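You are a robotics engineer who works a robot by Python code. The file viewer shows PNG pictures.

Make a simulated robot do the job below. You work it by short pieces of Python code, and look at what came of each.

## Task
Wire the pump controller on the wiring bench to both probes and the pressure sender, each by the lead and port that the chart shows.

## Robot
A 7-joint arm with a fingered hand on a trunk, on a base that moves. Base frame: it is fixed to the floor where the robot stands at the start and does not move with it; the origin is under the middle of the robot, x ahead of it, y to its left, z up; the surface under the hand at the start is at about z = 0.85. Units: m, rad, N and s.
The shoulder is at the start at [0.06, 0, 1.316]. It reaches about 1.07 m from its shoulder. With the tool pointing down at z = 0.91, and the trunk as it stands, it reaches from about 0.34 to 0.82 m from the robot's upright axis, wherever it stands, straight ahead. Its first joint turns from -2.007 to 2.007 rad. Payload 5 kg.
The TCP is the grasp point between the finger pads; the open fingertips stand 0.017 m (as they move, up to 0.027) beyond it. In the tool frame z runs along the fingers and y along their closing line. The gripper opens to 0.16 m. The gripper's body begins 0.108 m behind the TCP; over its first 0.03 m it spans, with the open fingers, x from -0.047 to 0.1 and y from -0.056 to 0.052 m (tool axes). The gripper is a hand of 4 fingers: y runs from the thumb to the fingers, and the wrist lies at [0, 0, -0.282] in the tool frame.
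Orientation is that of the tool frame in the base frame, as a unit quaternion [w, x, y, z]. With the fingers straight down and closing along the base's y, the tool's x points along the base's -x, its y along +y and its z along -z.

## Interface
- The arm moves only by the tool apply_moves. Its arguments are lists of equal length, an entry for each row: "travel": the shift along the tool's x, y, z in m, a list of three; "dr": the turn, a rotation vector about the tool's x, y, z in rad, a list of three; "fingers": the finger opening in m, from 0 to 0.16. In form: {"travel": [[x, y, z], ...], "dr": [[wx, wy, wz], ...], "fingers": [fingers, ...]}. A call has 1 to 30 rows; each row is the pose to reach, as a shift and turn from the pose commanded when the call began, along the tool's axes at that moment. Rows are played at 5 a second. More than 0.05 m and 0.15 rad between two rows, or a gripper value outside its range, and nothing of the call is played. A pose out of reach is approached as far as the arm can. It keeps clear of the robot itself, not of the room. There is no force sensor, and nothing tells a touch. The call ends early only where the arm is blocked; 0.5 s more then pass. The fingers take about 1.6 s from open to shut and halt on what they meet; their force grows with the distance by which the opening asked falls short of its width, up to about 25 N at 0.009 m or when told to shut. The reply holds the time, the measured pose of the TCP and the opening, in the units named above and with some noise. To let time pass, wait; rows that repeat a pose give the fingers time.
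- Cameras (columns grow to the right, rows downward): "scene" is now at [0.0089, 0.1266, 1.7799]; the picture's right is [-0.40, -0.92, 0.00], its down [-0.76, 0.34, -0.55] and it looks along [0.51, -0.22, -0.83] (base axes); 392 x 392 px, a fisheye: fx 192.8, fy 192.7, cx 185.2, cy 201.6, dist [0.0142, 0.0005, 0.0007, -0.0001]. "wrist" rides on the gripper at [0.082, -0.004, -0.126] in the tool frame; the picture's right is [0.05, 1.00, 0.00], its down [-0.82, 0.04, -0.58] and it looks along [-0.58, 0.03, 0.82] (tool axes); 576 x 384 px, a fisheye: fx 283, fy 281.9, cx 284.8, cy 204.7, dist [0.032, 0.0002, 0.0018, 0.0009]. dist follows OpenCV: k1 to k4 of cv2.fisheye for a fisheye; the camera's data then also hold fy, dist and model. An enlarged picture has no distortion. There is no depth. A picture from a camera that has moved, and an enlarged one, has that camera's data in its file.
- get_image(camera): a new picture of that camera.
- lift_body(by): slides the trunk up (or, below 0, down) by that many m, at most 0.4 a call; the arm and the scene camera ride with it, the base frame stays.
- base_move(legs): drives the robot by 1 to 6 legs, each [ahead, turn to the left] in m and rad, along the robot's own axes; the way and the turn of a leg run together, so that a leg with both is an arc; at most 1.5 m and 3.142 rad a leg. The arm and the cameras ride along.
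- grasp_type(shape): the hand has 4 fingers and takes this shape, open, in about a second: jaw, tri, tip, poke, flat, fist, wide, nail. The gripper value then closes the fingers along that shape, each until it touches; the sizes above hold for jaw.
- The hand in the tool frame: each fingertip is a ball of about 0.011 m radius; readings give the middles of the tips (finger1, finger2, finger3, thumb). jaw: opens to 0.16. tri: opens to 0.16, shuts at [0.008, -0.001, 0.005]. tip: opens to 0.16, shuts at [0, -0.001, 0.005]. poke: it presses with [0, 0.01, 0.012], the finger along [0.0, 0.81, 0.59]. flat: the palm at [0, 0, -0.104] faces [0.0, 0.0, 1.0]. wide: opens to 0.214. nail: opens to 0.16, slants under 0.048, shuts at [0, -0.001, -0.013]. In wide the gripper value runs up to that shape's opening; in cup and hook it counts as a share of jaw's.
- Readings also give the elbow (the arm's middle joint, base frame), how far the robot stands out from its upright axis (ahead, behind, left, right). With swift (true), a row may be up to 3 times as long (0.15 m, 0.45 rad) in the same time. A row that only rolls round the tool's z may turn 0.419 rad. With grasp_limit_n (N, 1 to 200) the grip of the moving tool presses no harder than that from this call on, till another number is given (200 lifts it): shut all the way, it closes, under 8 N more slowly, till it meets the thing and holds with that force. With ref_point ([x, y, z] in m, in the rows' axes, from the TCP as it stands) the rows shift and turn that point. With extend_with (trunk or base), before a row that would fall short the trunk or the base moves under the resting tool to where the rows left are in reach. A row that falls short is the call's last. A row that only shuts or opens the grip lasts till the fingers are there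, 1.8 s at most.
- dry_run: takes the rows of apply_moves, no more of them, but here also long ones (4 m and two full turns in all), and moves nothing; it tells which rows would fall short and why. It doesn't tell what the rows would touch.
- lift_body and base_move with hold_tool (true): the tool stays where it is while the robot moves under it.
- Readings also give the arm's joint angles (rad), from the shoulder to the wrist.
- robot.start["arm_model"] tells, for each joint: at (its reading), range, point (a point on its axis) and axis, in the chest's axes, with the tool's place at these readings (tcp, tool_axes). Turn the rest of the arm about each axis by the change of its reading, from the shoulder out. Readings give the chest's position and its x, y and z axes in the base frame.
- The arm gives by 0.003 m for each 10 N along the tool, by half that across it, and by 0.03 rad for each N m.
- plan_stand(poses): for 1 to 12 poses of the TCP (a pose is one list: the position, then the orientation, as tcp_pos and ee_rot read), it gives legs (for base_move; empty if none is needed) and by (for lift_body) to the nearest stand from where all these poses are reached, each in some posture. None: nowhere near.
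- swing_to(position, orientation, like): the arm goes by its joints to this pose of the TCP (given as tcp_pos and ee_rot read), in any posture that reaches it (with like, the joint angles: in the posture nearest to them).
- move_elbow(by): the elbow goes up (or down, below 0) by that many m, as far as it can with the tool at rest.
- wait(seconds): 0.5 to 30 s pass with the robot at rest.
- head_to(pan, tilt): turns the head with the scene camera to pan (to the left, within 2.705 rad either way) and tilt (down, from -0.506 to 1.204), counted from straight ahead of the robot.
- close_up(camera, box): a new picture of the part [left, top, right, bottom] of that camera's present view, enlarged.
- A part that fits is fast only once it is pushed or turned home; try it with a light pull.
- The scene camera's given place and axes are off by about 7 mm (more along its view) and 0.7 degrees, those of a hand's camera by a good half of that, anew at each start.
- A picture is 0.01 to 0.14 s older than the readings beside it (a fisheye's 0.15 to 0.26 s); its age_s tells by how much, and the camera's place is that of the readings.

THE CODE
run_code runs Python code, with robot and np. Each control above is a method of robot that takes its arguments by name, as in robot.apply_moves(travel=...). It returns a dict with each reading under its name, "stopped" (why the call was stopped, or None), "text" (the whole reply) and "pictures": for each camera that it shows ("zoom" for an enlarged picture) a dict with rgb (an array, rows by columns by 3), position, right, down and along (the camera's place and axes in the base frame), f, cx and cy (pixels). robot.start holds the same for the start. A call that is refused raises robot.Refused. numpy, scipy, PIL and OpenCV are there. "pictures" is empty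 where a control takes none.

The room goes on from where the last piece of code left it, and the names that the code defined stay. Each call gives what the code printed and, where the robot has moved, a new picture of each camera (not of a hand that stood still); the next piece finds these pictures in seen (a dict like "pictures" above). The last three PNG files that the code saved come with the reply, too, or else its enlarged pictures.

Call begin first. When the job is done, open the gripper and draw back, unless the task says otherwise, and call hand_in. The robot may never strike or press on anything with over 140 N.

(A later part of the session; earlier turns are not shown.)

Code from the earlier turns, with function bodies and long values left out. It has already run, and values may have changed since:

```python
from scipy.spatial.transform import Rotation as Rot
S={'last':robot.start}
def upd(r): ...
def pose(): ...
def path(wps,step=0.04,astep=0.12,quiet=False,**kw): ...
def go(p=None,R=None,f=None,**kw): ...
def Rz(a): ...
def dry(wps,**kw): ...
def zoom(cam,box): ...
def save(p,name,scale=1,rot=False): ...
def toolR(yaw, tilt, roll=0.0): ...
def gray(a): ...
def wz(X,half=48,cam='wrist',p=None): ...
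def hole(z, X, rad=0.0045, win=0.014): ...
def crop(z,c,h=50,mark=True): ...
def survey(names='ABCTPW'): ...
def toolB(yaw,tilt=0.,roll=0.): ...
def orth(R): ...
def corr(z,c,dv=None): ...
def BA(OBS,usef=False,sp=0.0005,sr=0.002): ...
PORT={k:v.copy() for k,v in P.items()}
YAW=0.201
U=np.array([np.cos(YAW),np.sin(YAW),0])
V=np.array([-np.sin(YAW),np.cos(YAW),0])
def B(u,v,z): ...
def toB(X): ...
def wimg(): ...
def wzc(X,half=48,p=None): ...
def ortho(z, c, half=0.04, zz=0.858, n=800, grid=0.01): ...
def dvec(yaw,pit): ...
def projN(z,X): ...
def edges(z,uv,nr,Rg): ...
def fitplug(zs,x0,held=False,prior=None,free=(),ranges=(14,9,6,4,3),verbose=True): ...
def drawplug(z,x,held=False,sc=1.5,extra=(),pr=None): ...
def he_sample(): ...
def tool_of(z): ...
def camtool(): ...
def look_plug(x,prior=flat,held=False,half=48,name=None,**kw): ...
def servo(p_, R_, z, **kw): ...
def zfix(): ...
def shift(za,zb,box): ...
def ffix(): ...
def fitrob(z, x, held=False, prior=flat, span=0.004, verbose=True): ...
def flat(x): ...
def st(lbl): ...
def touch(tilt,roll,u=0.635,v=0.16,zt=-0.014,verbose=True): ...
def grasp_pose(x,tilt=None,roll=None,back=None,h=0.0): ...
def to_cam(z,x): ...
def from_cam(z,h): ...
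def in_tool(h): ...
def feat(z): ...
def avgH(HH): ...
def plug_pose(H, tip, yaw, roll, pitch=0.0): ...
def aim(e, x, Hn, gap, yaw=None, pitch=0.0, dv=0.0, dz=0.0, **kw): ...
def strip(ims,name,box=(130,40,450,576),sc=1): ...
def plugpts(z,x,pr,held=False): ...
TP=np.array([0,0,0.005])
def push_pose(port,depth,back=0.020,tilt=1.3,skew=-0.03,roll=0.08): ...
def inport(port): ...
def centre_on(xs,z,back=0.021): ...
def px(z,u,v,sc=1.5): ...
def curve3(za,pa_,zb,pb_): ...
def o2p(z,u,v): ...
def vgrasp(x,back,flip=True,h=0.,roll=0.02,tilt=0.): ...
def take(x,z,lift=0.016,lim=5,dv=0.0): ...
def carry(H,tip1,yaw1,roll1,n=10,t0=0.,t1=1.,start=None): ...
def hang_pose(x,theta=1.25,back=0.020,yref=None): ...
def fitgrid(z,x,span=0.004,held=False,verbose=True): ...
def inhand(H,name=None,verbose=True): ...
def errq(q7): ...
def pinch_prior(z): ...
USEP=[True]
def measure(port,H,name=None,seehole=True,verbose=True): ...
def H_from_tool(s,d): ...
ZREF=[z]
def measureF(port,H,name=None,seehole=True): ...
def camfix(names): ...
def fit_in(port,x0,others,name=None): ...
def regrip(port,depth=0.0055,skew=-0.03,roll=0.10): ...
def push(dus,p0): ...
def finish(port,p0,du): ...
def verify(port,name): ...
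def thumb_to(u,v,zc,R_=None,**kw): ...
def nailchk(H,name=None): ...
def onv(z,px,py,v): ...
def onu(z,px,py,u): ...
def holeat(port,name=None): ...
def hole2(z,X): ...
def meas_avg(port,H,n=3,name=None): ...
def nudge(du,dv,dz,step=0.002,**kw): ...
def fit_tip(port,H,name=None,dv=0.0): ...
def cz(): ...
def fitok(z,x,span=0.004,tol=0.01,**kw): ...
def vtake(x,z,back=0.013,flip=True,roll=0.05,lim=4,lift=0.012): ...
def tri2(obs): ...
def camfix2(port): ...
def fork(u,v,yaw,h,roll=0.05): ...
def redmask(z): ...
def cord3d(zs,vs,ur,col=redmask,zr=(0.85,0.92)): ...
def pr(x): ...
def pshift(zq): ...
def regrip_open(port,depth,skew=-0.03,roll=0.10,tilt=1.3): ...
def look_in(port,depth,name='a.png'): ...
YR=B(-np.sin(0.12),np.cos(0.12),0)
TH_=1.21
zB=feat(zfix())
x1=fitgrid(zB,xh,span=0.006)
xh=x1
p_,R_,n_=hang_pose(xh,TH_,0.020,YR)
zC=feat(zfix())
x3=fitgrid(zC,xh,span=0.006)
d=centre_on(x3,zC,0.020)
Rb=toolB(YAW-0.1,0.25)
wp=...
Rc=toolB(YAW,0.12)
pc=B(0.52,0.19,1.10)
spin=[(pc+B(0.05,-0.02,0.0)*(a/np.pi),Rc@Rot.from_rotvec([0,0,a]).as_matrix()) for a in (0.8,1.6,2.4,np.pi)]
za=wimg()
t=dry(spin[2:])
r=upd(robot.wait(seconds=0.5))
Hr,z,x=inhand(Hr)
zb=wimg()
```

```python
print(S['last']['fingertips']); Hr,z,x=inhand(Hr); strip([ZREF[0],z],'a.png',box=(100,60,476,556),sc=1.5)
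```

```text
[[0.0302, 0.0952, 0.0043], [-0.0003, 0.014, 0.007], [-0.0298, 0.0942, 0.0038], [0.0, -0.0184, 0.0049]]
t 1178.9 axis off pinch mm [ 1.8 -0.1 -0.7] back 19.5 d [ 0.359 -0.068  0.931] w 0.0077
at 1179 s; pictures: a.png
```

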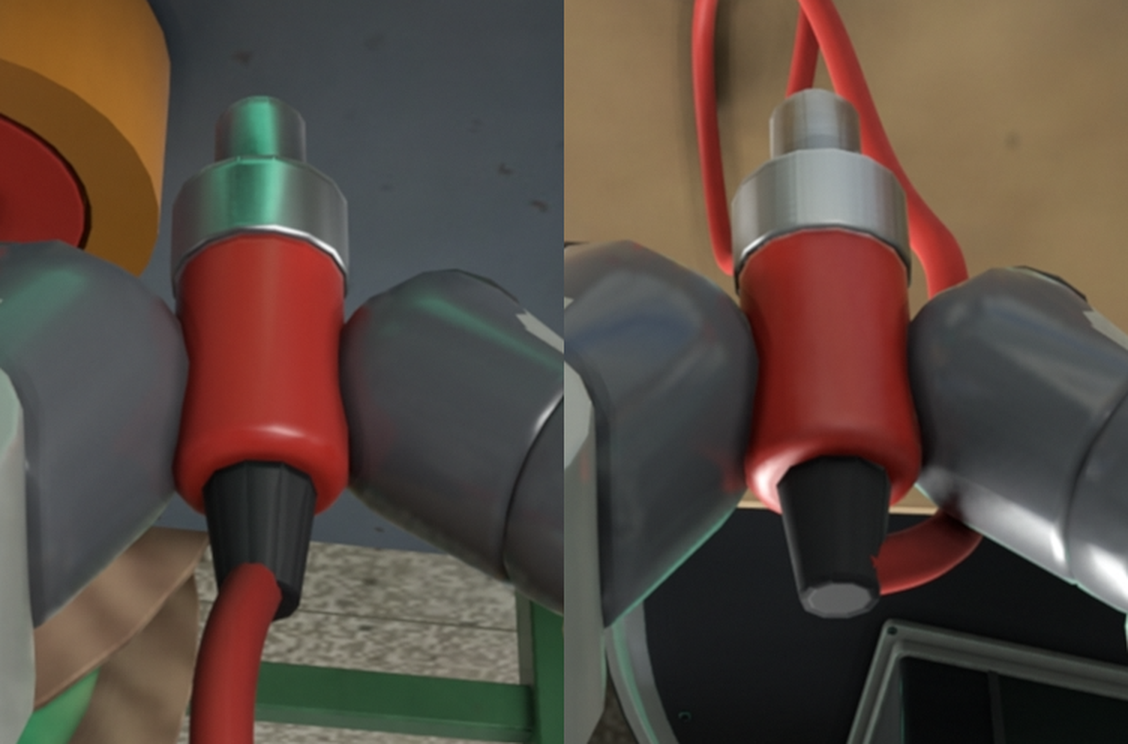

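```python
wp=[(B(0.61,0.165,1.11),toolR(YAW,0.7,0.0)),(B(0.66,0.15,1.19),toolR(YAW,0.9,0.0))]
t=dry(wp); print(t); assert 'every row' in t
path(wp[:1],step=0.012,astep=0.08); r=upd(robot.wait(seconds=0.5)); za=wimg(); print(r['width'])
path(wp[1:],step=0.012,astep=0.08); r=upd(robot.wait(seconds=0.5)); Hr,z,x=inhand(Hr); zb=wimg(); print(r['joint angles'])
save(np.vstack([za['rgb'],zb['rgb']]),'w0.png',1.6); save(zoom('scene',[140,170,280,310]),'s.png',2)
```

```text
every row is in reach
fingertips at the last pose, as now bent (base frame): [[0.657, 0.19, 1.211], [0.625, 0.266, 1.185], [0.621, 0.183, 1.164], [0.617, 0.297, 1.187]]
t 1181.2 pos [0.5651 0.2832 1.1107] err(mm) [ 0.3 -0.3  0.7] rot err [-0.001  0.002 -0.001] w 0.0077 stopped None
0.0077
t 1183.7 pos [0.6189 0.279  1.1893] err(mm) [ 2.1  0.3 -0.7] rot err [-0.001 -0.    -0.001] w 0.0077 stopped None
t 1184.2 axis off pinch mm [ 0.1  0.1 -0. ] back 20.6 d [ 0.349 -0.071  0.934] w 0.0077
[-1.518, 0.492, -1.051, 2.206, -0.117, -0.192, 2.306]
at 1184 s; pictures: scene, wrist, w0.png, s.png
```

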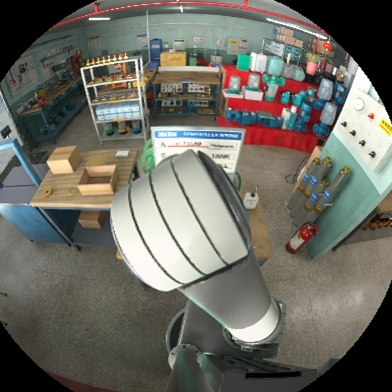

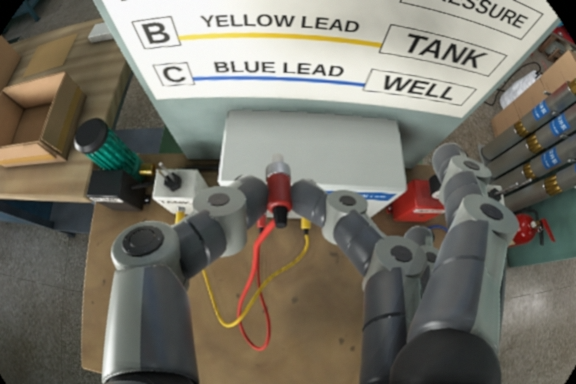

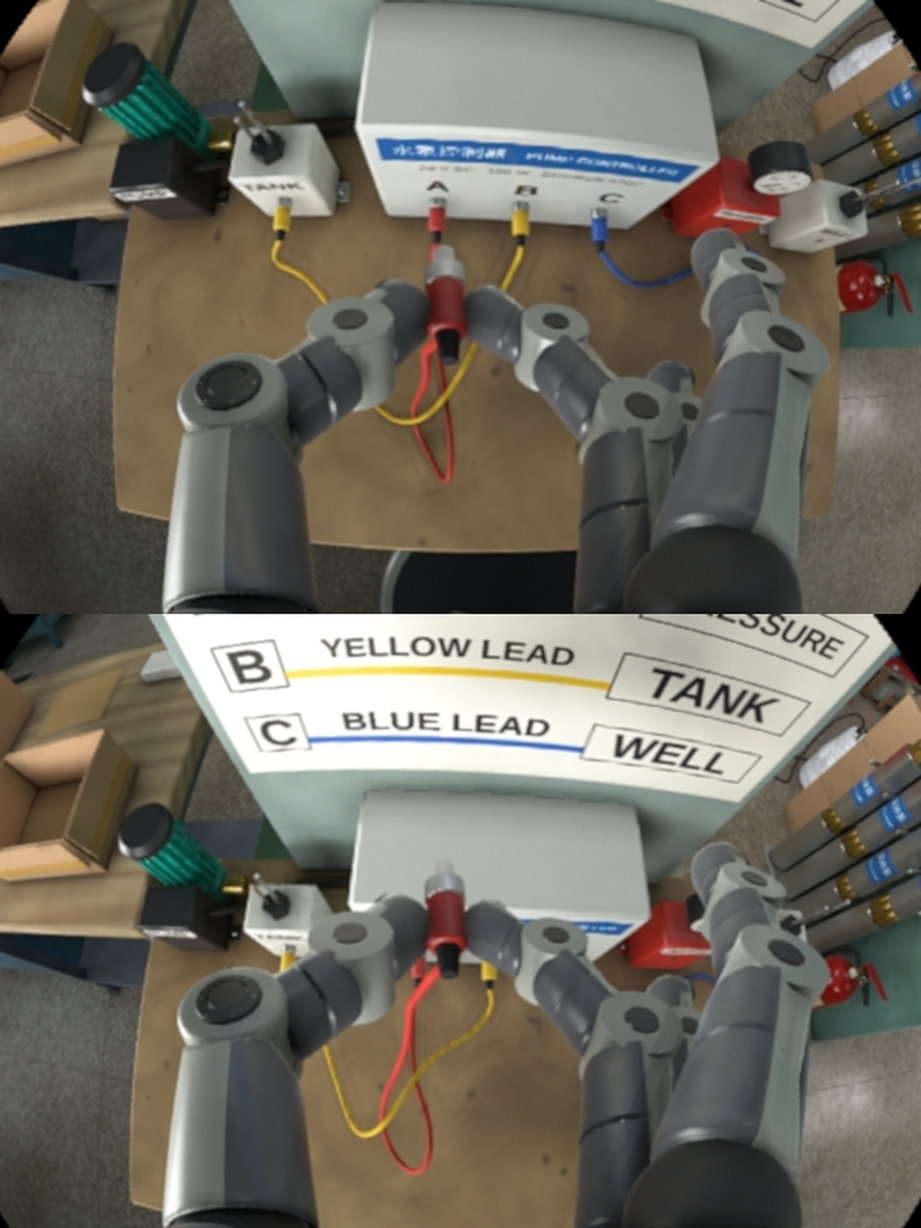

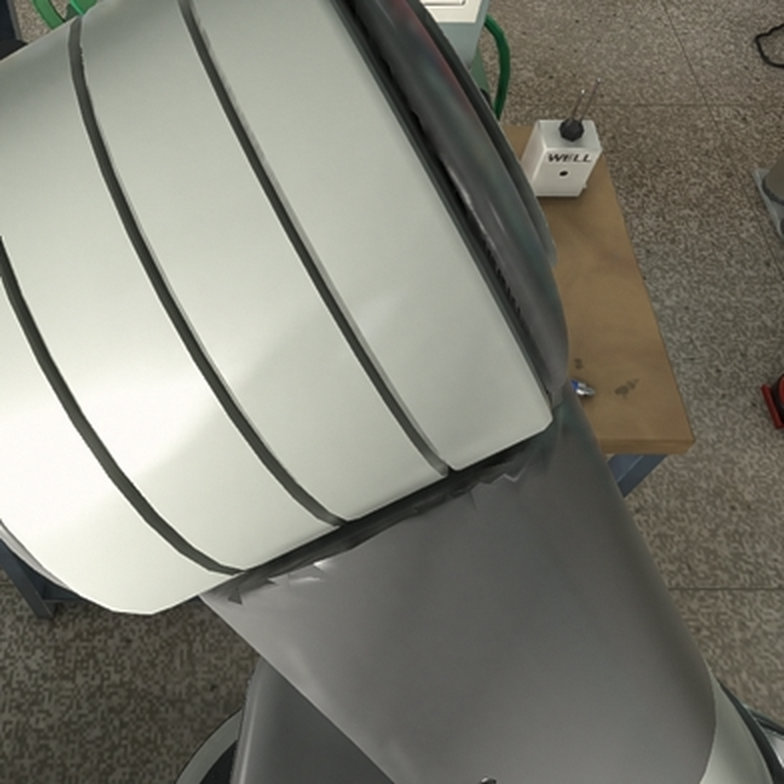

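```python
wp=[(B(0.655,0.05,1.09),toolR(YAW,0.95,0.03)),(B(0.655,-0.05,1.0),toolR(YAW-0.03,1.1,0.08)),plug_pose(Hr,B(0.70,-0.099,0.94),YAW,0.10),plug_pose(Hr,B(0.712,-0.099,0.901),YAW,0.10)]
t=dry(wp); print(t); assert 'every row' in t
path(wp[:1],step=0.015,astep=0.08); r=upd(robot.wait(seconds=0.5)); za=wimg(); print(r['width'])
path(wp[1:2],step=0.012,astep=0.08); r=upd(robot.wait(seconds=0.5)); Hr,z,x=inhand(Hr); zb=wimg(); print(r['joint angles'])
save(np.vstack([za['rgb'],zb['rgb']]),'w0.png',1.6); save(zoom('scene',[140,170,280,310]),'s.png',2)
```

```text
every row is in reach
fingertips at the last pose, as now bent (base frame): [[0.708, -0.051, 0.938], [0.69, 0.025, 0.901], [0.688, -0.058, 0.882], [0.684, 0.055, 0.899]]
t 1186.5 pos [0.6317 0.18   1.0895] err(mm) [-0.1  0.2 -0.5] rot err [0.    0.005 0.   ] w 0.0076 stopped None
0.0076
t 1189.9 pos [0.6527 0.0824 0.9995] err(mm) [ 0.9  0.6 -0.5] rot err [0.    0.001 0.001] w 0.0076 stopped None
t 1190.4 axis off pinch mm [ 3.6 -0.2 -1.3] back 18.3 d [ 0.341 -0.068  0.938] w 0.0076
[-0.929, 1.108, -0.77, 2.325, 0.349, -1.319, 2.623]
at 1190 s; pictures: scene, wrist, w0.png, s.png
```

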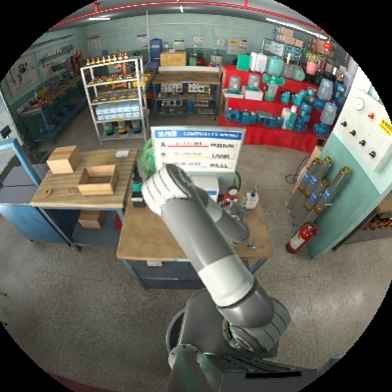

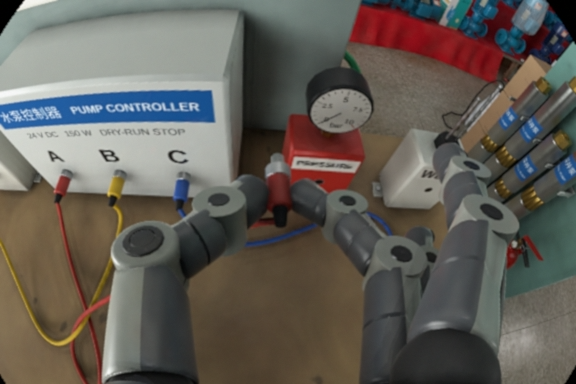

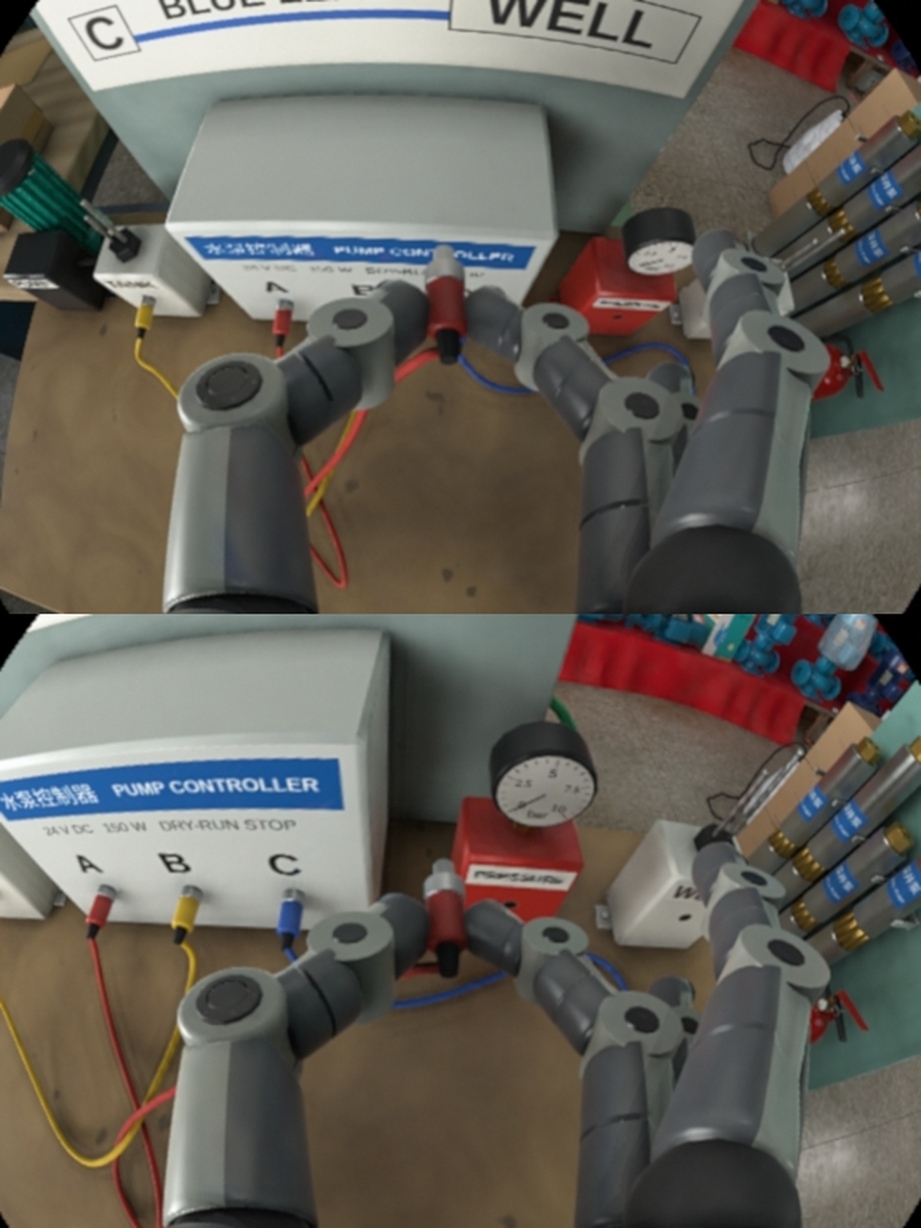

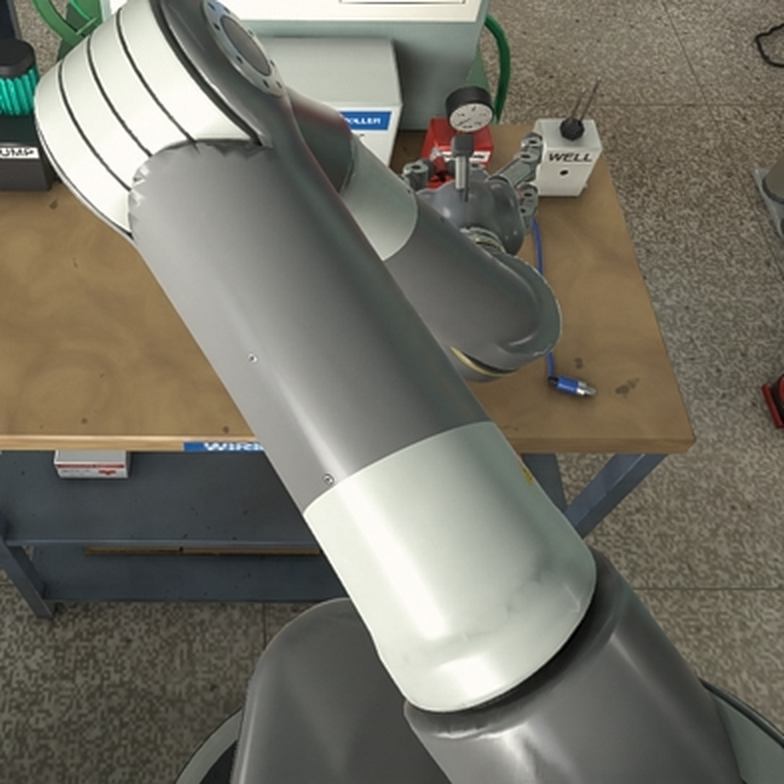

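```python
OFF=[0.001]; USEP[0]=True
e,x,Hr,z=measure('P',Hr,seehole=False)
wp=[plug_pose(Hr,B(0.70,-0.099,0.94),YAW,0.10),plug_pose(Hr,B(0.712,-0.099,0.901),YAW,0.10)]
t=dry(wp); print(t); assert 'every row' in t
path(wp,step=0.01,astep=0.06); r=upd(robot.wait(seconds=0.6)); print(r['width'],r['fingertips'])
e,x,Hr,z=measure('P',Hr,seehole=False); ZREF[0]=z; s,dd=in_tool(Hr); print('back',(s-TP)@dd)
e,x,z=measureF('P',Hr,'a.png'); save(wimg(),'w0.png',2); save(zoom('scene',[140,170,280,310]),'s.png',2)
```

```text
tip-hole mm (u,v,z) [-42.62  51.11  95.69] yaw 0.034 pitch -0.105 cam shift [0. 0. 0.] in tool [ 8.4 -1.4 23.7] [ 0.365 -0.07   0.928] cmd [ 0.655 -0.05   1.   ]
every row is in reach
fingertips at the last pose, as now bent (base frame): [[0.709, -0.051, 0.937], [0.691, 0.025, 0.9], [0.688, -0.058, 0.882], [0.684, 0.056, 0.898]]
t 1193.4 pos [0.6829 0.0384 0.9012] err(mm) [ 1.   0.  -0.6] rot err [0.    0.005 0.003] w 0.0076 stopped None
0.0076 [[0.0302, 0.0952, 0.0043], [-0.0003, 0.014, 0.007], [-0.0298, 0.0942, 0.0038], [0.0001, -0.0175, 0.0043]]
tip-hole mm (u,v,z) [-21.18  -0.93  -0.67] yaw -0.002 pitch -0.009 cam shift [0. 0. 0.] in tool [ 8.5 -1.3 23.9] [ 0.363 -0.067  0.929] cmd [ 0.6759 -0.0986  0.9018]
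back 0.02070662991987449
tip-hole mm (u,v,z) [-20.85   0.32  -0.51] yaw -0.002 pitch -0.009 cam shift [-0.3 -1.3 -0.2] cmd [ 0.6759 -0.0986  0.9018] plug px shift (0, 0, 1.0) (0, 0, 1.0)
at 1194 s; pictures: scene, wrist, a.png, w0.png, s.png
```

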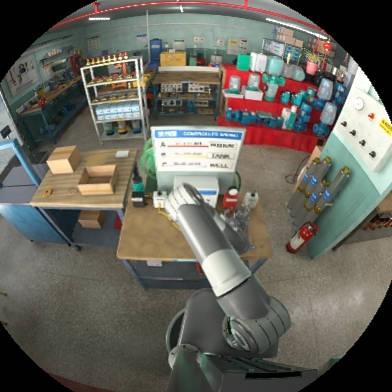

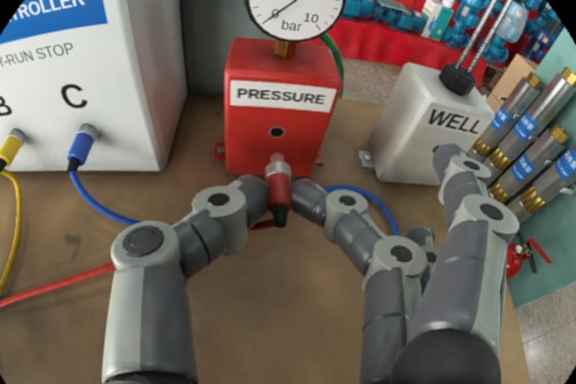

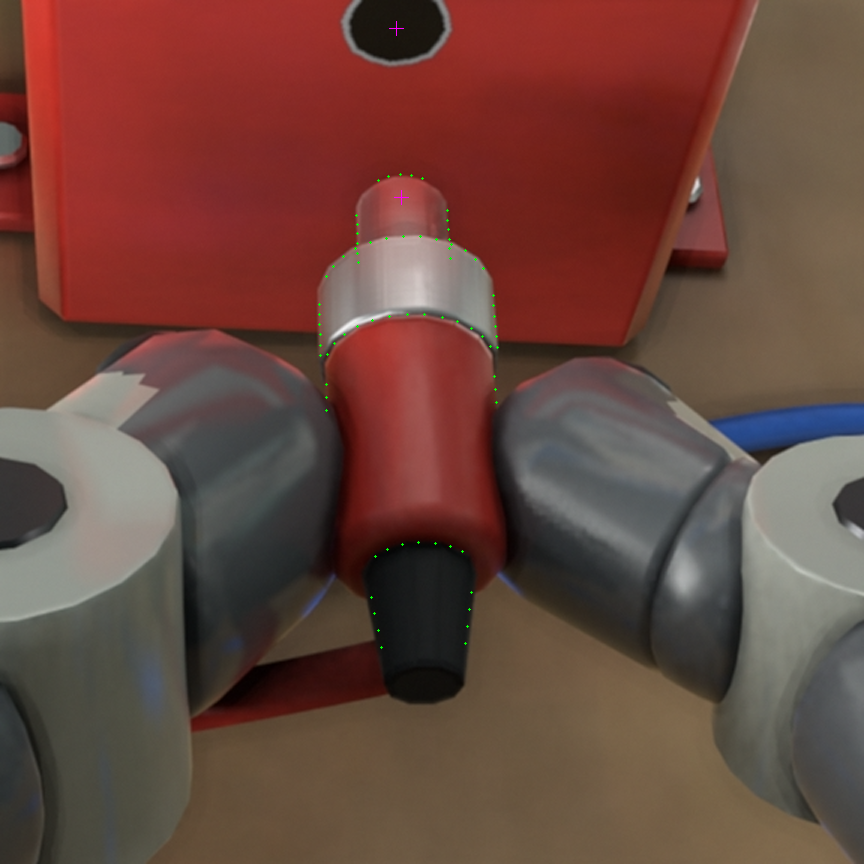

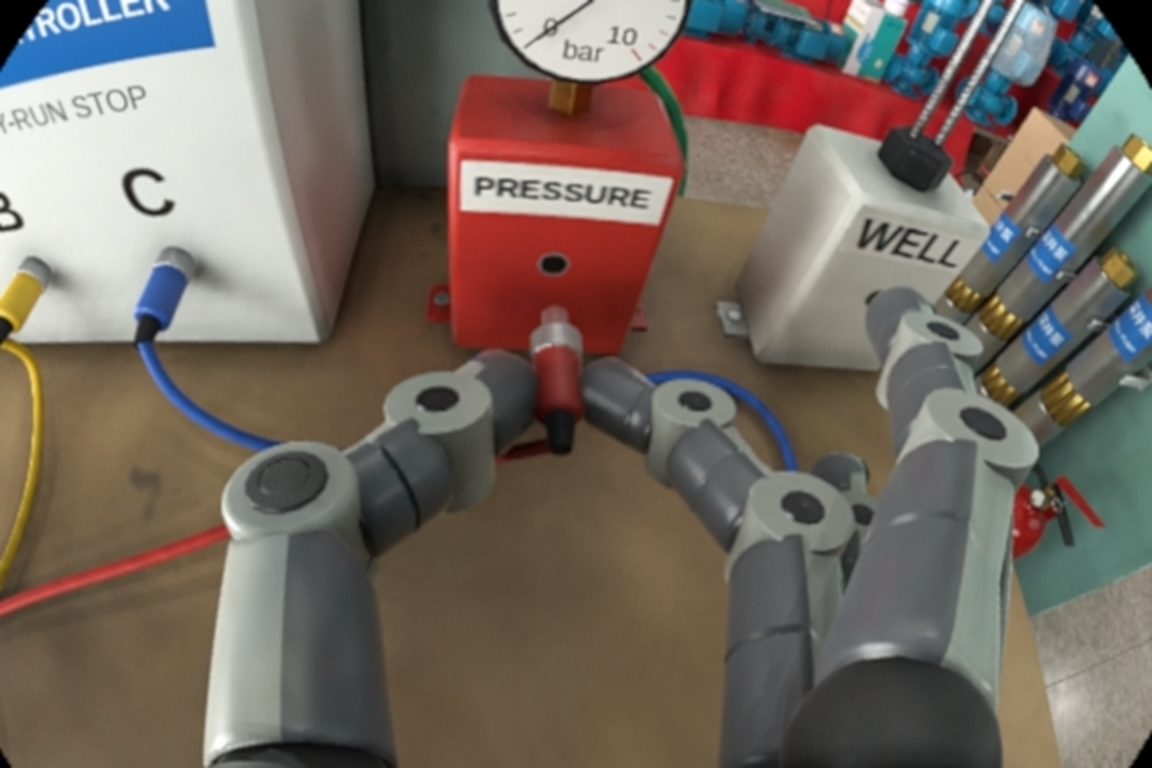

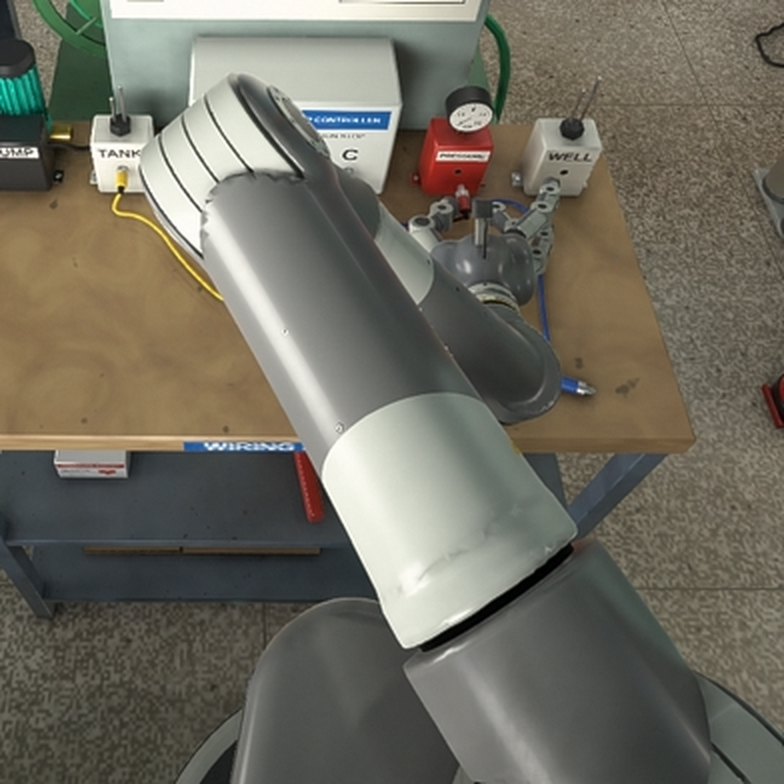

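```python
aim(e,x,Hr,0.011,yaw=0.0,step=0.005)
e,x,z=measureF('P',Hr,'b.png')
aim(e,x,Hr,0.0035,step=0.003)
e,x,z=measureF('P',Hr,'a.png',seehole=False)
```

```text
tip-hole mm (u,v,z) [-12.21   0.92   1.35] yaw -0.002 pitch 0.010 cam shift [0.4 1.5 0.2] cmd [ 0.6857 -0.099   0.9019] plug px shift (-1, 0, 0.97) (-1, 0, 0.94)
tip-hole mm (u,v,z) [-2.1   0.28  1.97] yaw -0.002 pitch 0.009 cam shift [0. 0. 0.] cmd [ 0.6944 -0.0999  0.9006] plug px shift (-1, 0, 0.97) (0, 1, 0.89)
at 1197 s; pictures: scene, wrist, b.png, a.png
```

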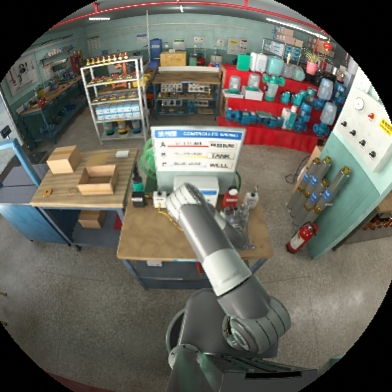

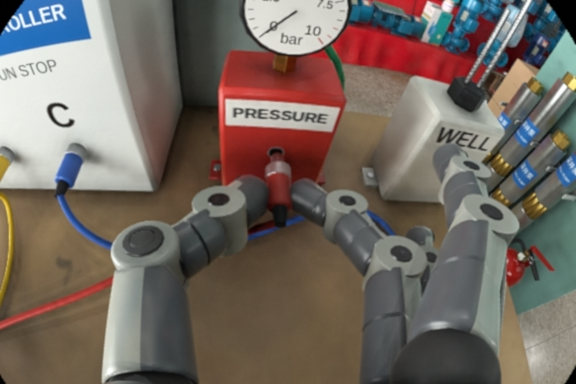

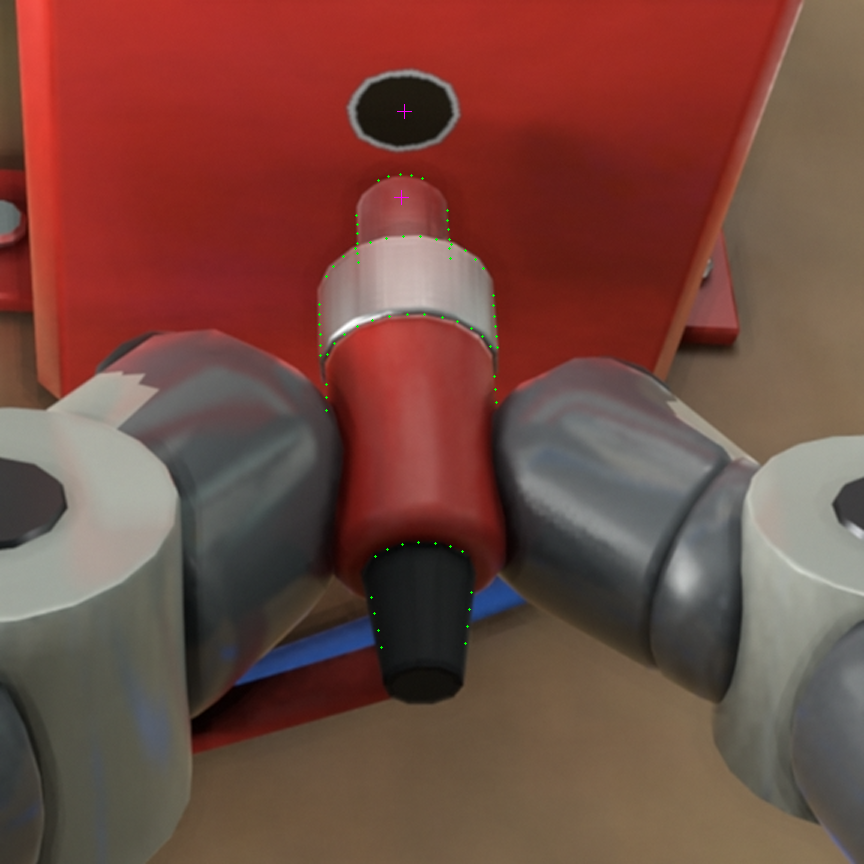

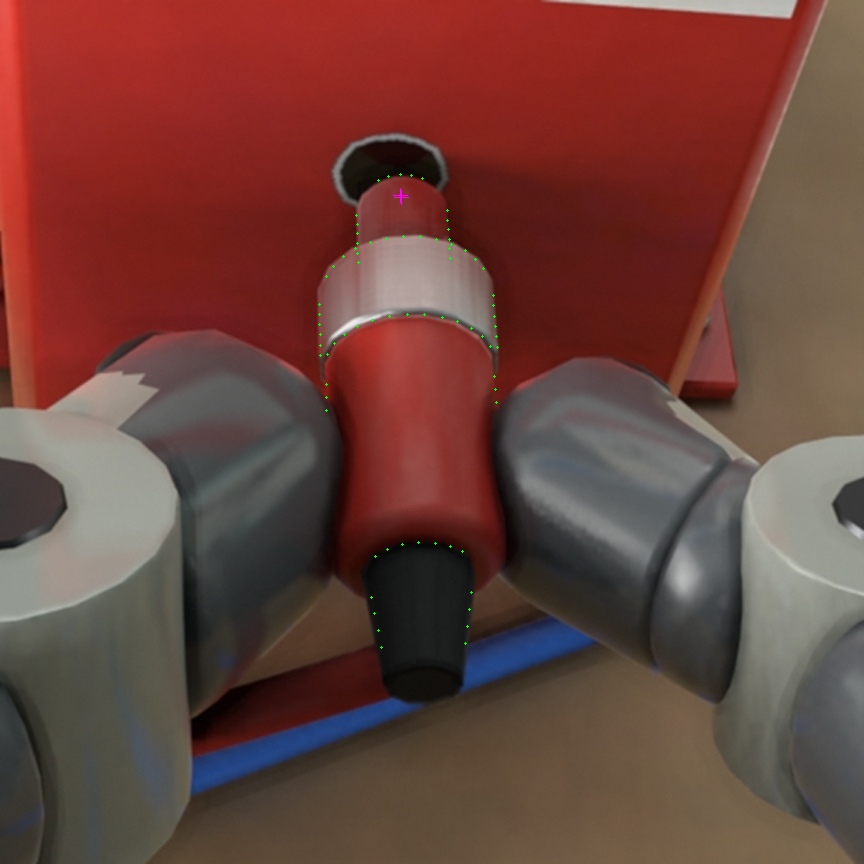

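```python
z0=z
def pshift(zq): return shift(ZREF[0],zq,(232,190,312,225)),shift(ZREF[0],zq,(240,350,325,440))
nudge(2.0,0.7,-0.2,step=0.001); z1=zfix(); print(pshift(z1))
for zq in (z0,z1): print(np.round(toB(tool_of(zq)[0]),4))
print(S['last']['width'],toB(S['cmd'][0]),toB(pose()[0]))
strip([z0,z1],'a.png',box=(130,50,430,350),sc=2.4)
```

```text
((-1, 0, 0.96), (0, 0, 0.88))
[ 0.6943 -0.0983  0.9022]
[ 0.6967 -0.0993  0.8992]
0.0076 [ 0.6964 -0.0992  0.9004] [ 0.6961 -0.0989  0.9004]
at 1198 s; pictures: scene, wrist, a.png
```

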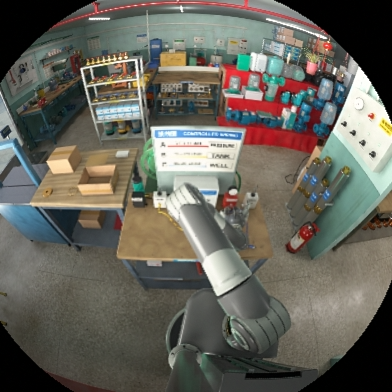

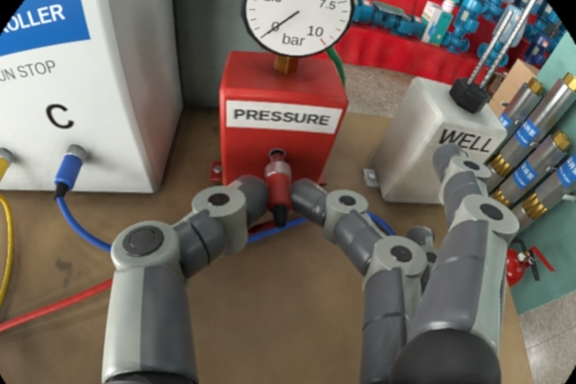

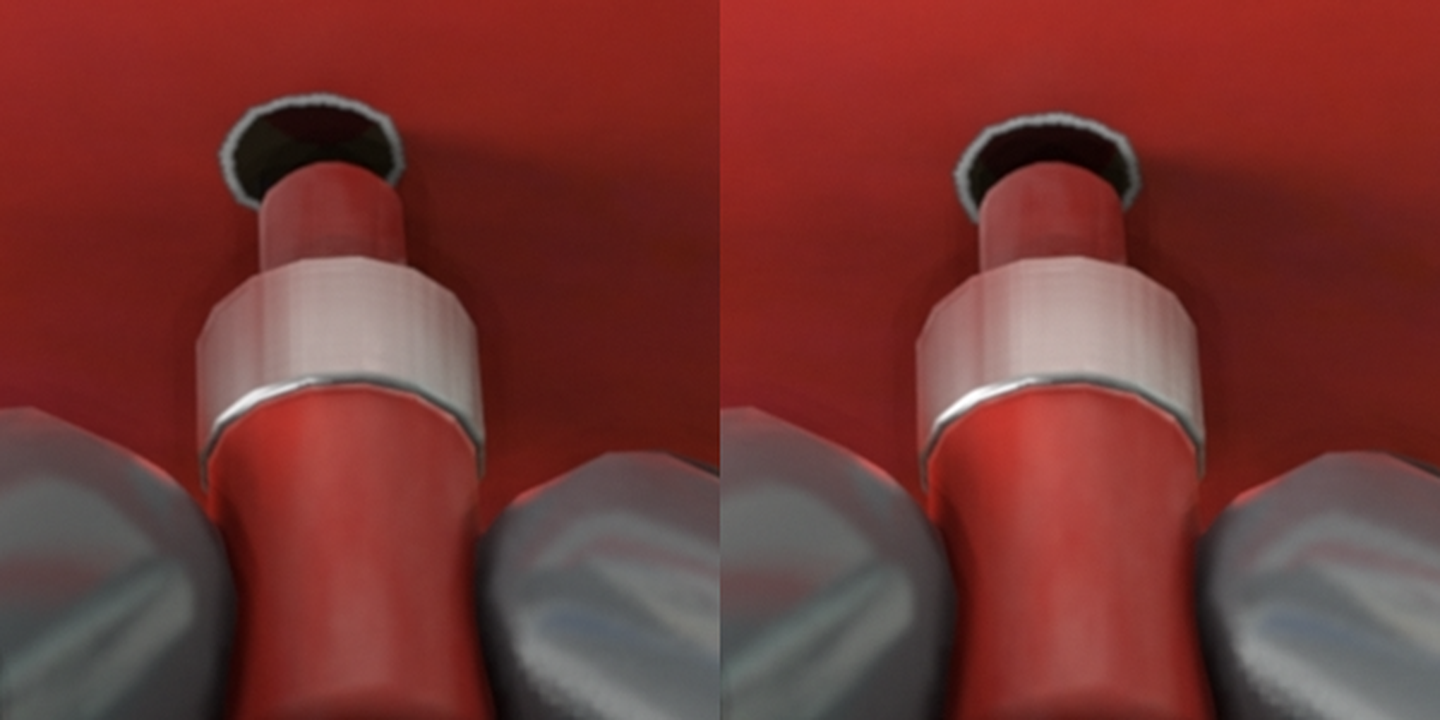

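```python
z0=z1
nudge(2.2,0.1,0.2,step=0.001); z1=zfix(); print(pshift(z1))
nudge(1.6,0,0,step=0.001,grasp_limit_n=14); z2=zfix(); print(pshift(z2))
for zq in (z0,z1,z2): print(np.round(toB(tool_of(zq)[0]),4))
print(S['last']['width'],toB(S['cmd'][0]),toB(pose()[0]))
strip([z0,z1,z2],'a.png',box=(100,60,476,556),sc=1.3)
```

```text
((-1, 0, 0.96), (-1, 0, 0.95))
((-2, 1, 0.92), (-4, 1, 0.96))
[ 0.6967 -0.0993  0.8992]
[ 0.6992 -0.0989  0.8991]
[ 0.6997 -0.0988  0.9001]
0.0072 [ 0.7002 -0.0991  0.9006] [ 0.7    -0.1002  0.9002]
at 1201 s; pictures: scene, wrist, a.png
```

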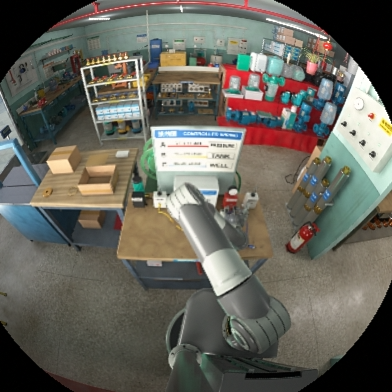

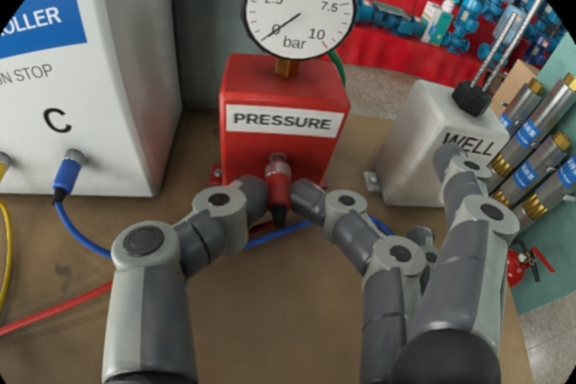

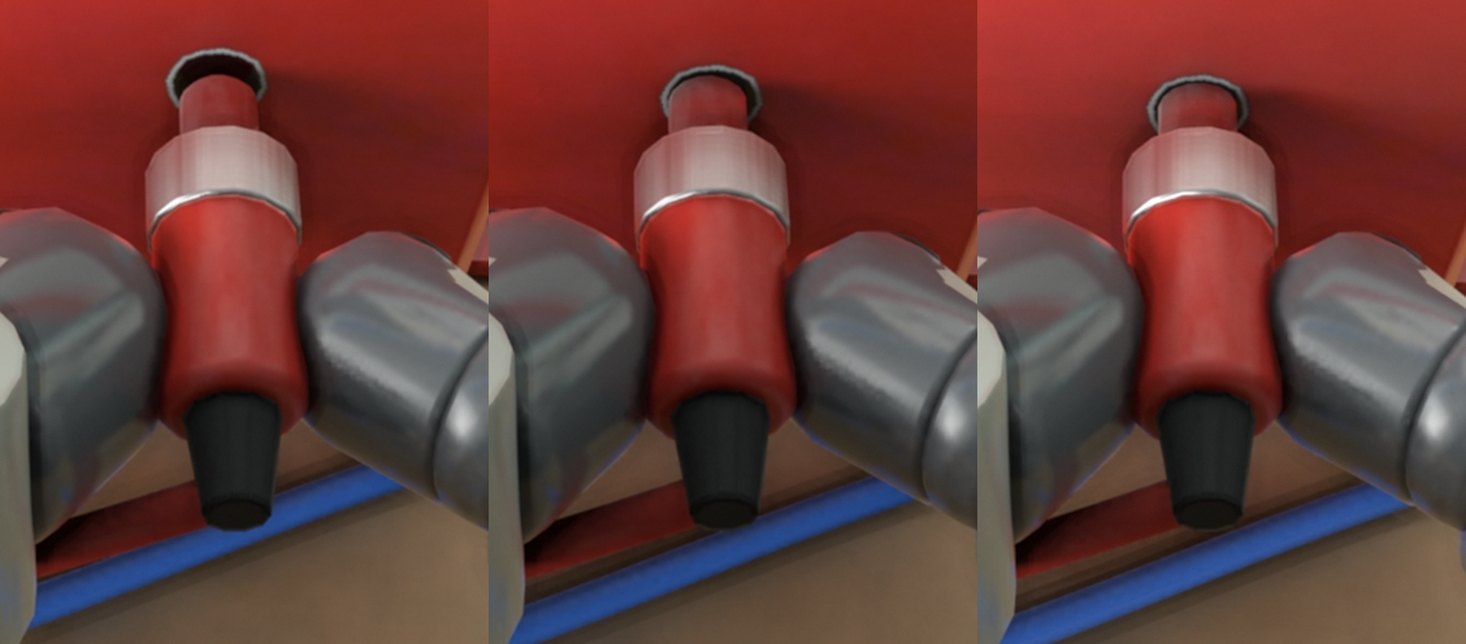

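```python
z0=z2
nudge(2.6,-0.2,0.1,step=0.001,grasp_limit_n=20); z1=zfix(); print(pshift(z1))
nudge(2.6,0,0,step=0.001); z2=zfix(); print(pshift(z2))
for zq in (z0,z1,z2): print(np.round(toB(tool_of(zq)[0]),4))
print(S['last']['width'],toB(S['cmd'][0]),toB(pose()[0]))
strip([z0,z1,z2],'a.png',box=(100,60,476,556),sc=1.3)
x=from_cam(z2,Hr); print(toB(x[:3]+dvec(x[3],x[4])*0.011-PORT['P'])*1000)
x,z,Hn=fit_in('P',x,['W'],'b.png')
```

```text
((1, 2, 0.95), (1, 3, 0.96))
((0, 2, 0.92), (2, 4, 0.97))
[ 0.6997 -0.0988  0.9001]
[ 0.7007 -0.0986  0.9006]
[ 0.7035 -0.0982  0.8996]
0.0072 [ 0.7054 -0.0993  0.9007] [ 0.7033 -0.0997  0.8996]
[ 7.0846  0.3952 -0.6678]
depth mm 6.2 yaw 0.003 pitch 0.007 axis off pinch [ 1.7  0.1 -0.6] back 19.8 d [ 0.362 -0.071  0.929] sh [0. 0. 0.] 0
at 1204 s; pictures: scene, wrist, a.png, b.png
```

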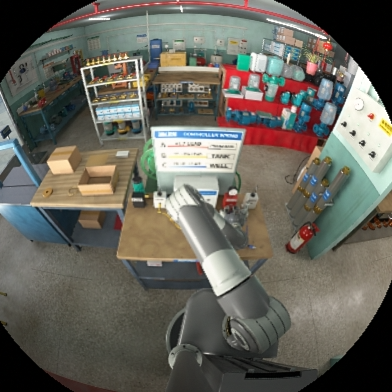

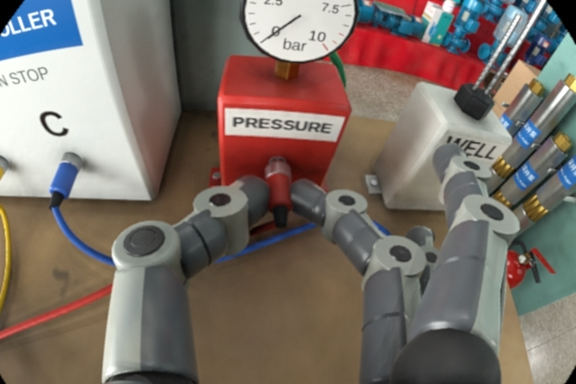

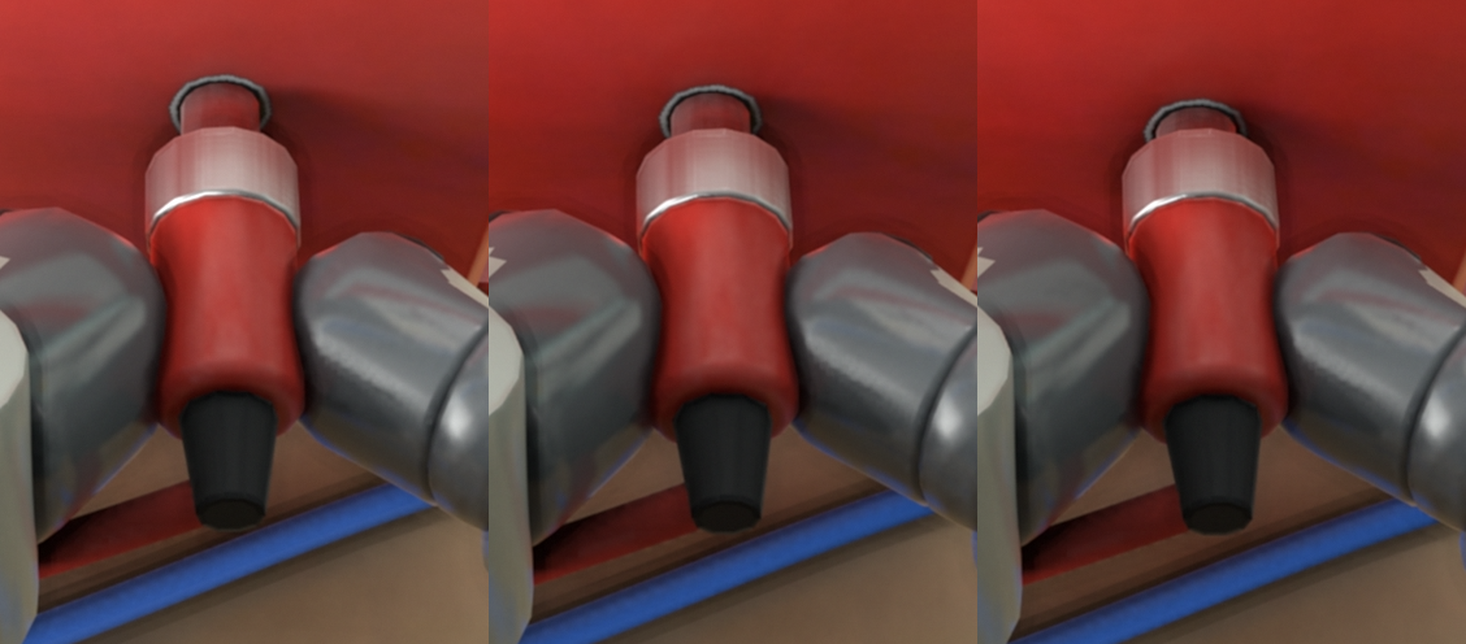

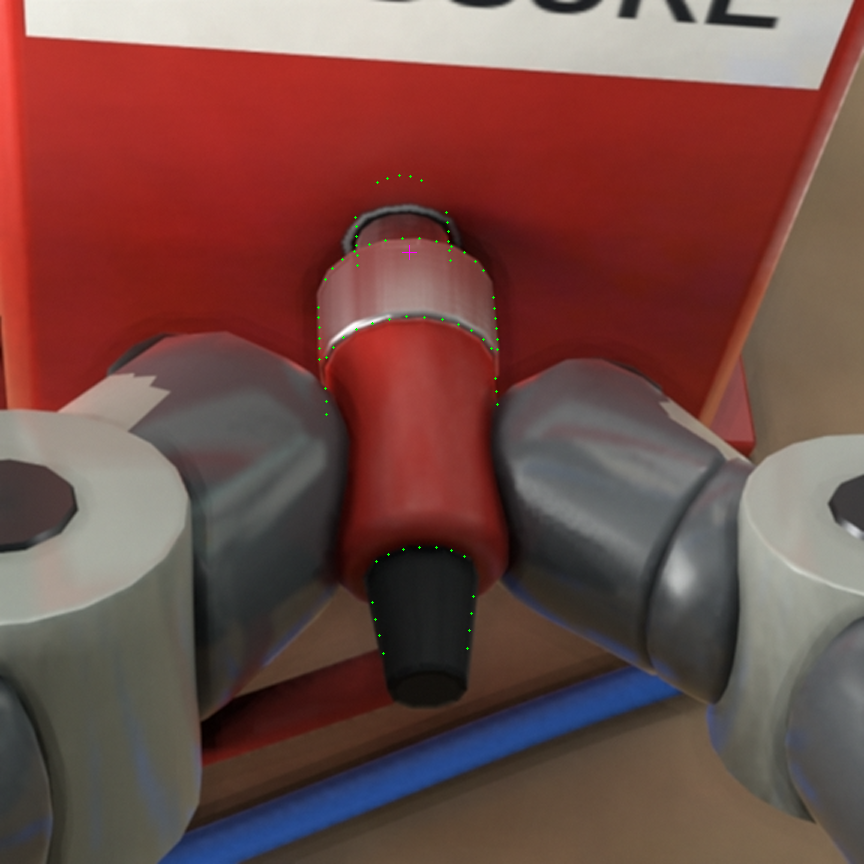

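```python
z0=z
r=go(f=0.0,grasp_limit_n=200,quiet=True); r=upd(robot.wait(seconds=0.6)); print(r['width'],r['fingertips']); z1=zfix()
p0=S['cmd'][0].copy()-U*0.0019+V*0.0005; ims=[z0,z1]+push([0.0065,0.0105],p0)
strip(ims,'a.png',box=(130,60,450,556),sc=1.2)
pt,Rt=tool_of(ims[-1]); print([np.round(toB(pt+Rt@np.array(ft)),4) for ft in S['last']['fingertips']])
```

```text
0.0077 [[0.0304, 0.0935, 0.0028], [0.0001, 0.0125, 0.0057], [-0.0297, 0.095, 0.004], [0.0004, -0.0162, 0.0029]]
0.0065 cam [ 0.706  -0.0981  0.899 ] meas [ 0.7061 -0.1002  0.8992] cmd [ 0.71   -0.0988  0.9007] 0.0083
0.0105 cam [ 0.7099 -0.0977  0.8997] meas [ 0.7108 -0.099   0.9001] cmd [ 0.714  -0.0988  0.9007] 0.0081
[array([ 0.7168, -0.1889,  0.9361]), array([ 0.7144, -0.1124,  0.8983]), array([ 0.6962, -0.1944,  0.8798]), array([ 0.7139, -0.0819,  0.8975])]
at 1208 s; pictures: scene, wrist, a.png
```

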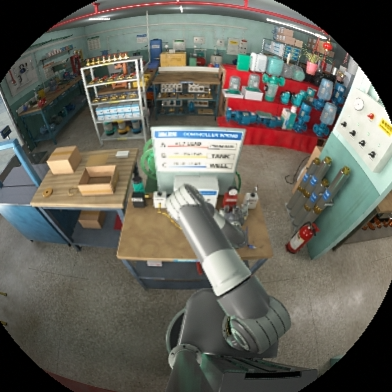

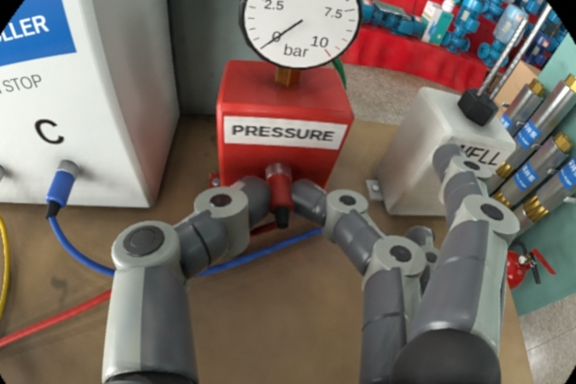

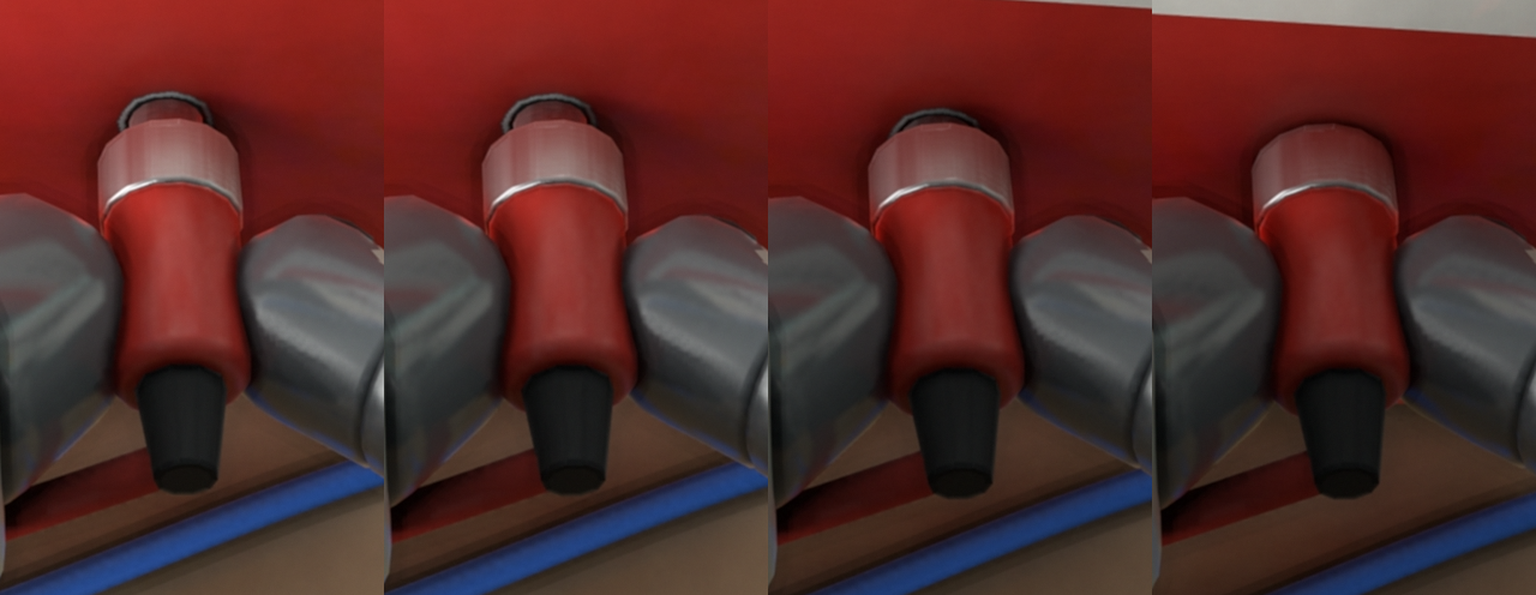

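```python
ims=finish('P',p0,0.0125); strip(ims,'a.png',box=(130,60,450,556),sc=1.2)
verify('P','b.png'); save(wimg(),'w0.png',2); print(S['last']['joint angles'])
```

```text
0.0125 cam [ 0.7104 -0.0976  0.898 ] meas [ 0.7114 -0.0994  0.9004] cmd [ 0.716  -0.0988  0.9007] 0.0081
0.0045404055381208525 cam [ 0.709  -0.0986  0.9009] meas [ 0.7101 -0.0992  0.9013] cmd [ 0.7081 -0.0988  0.9007] 0.008
shoulder(uvz) [ 0.7334 -0.098   0.8997] yaw-bench -0.009 pitch -0.000 med res 0.52 n 75 sd [0.  0.  0.1 2.7 1.1] {}
[-0.592, 0.915, -0.634, 2.133, -0.421, -0.801, 2.608]
at 1218 s; pictures: scene, wrist, a.png, b.png, w0.png
```

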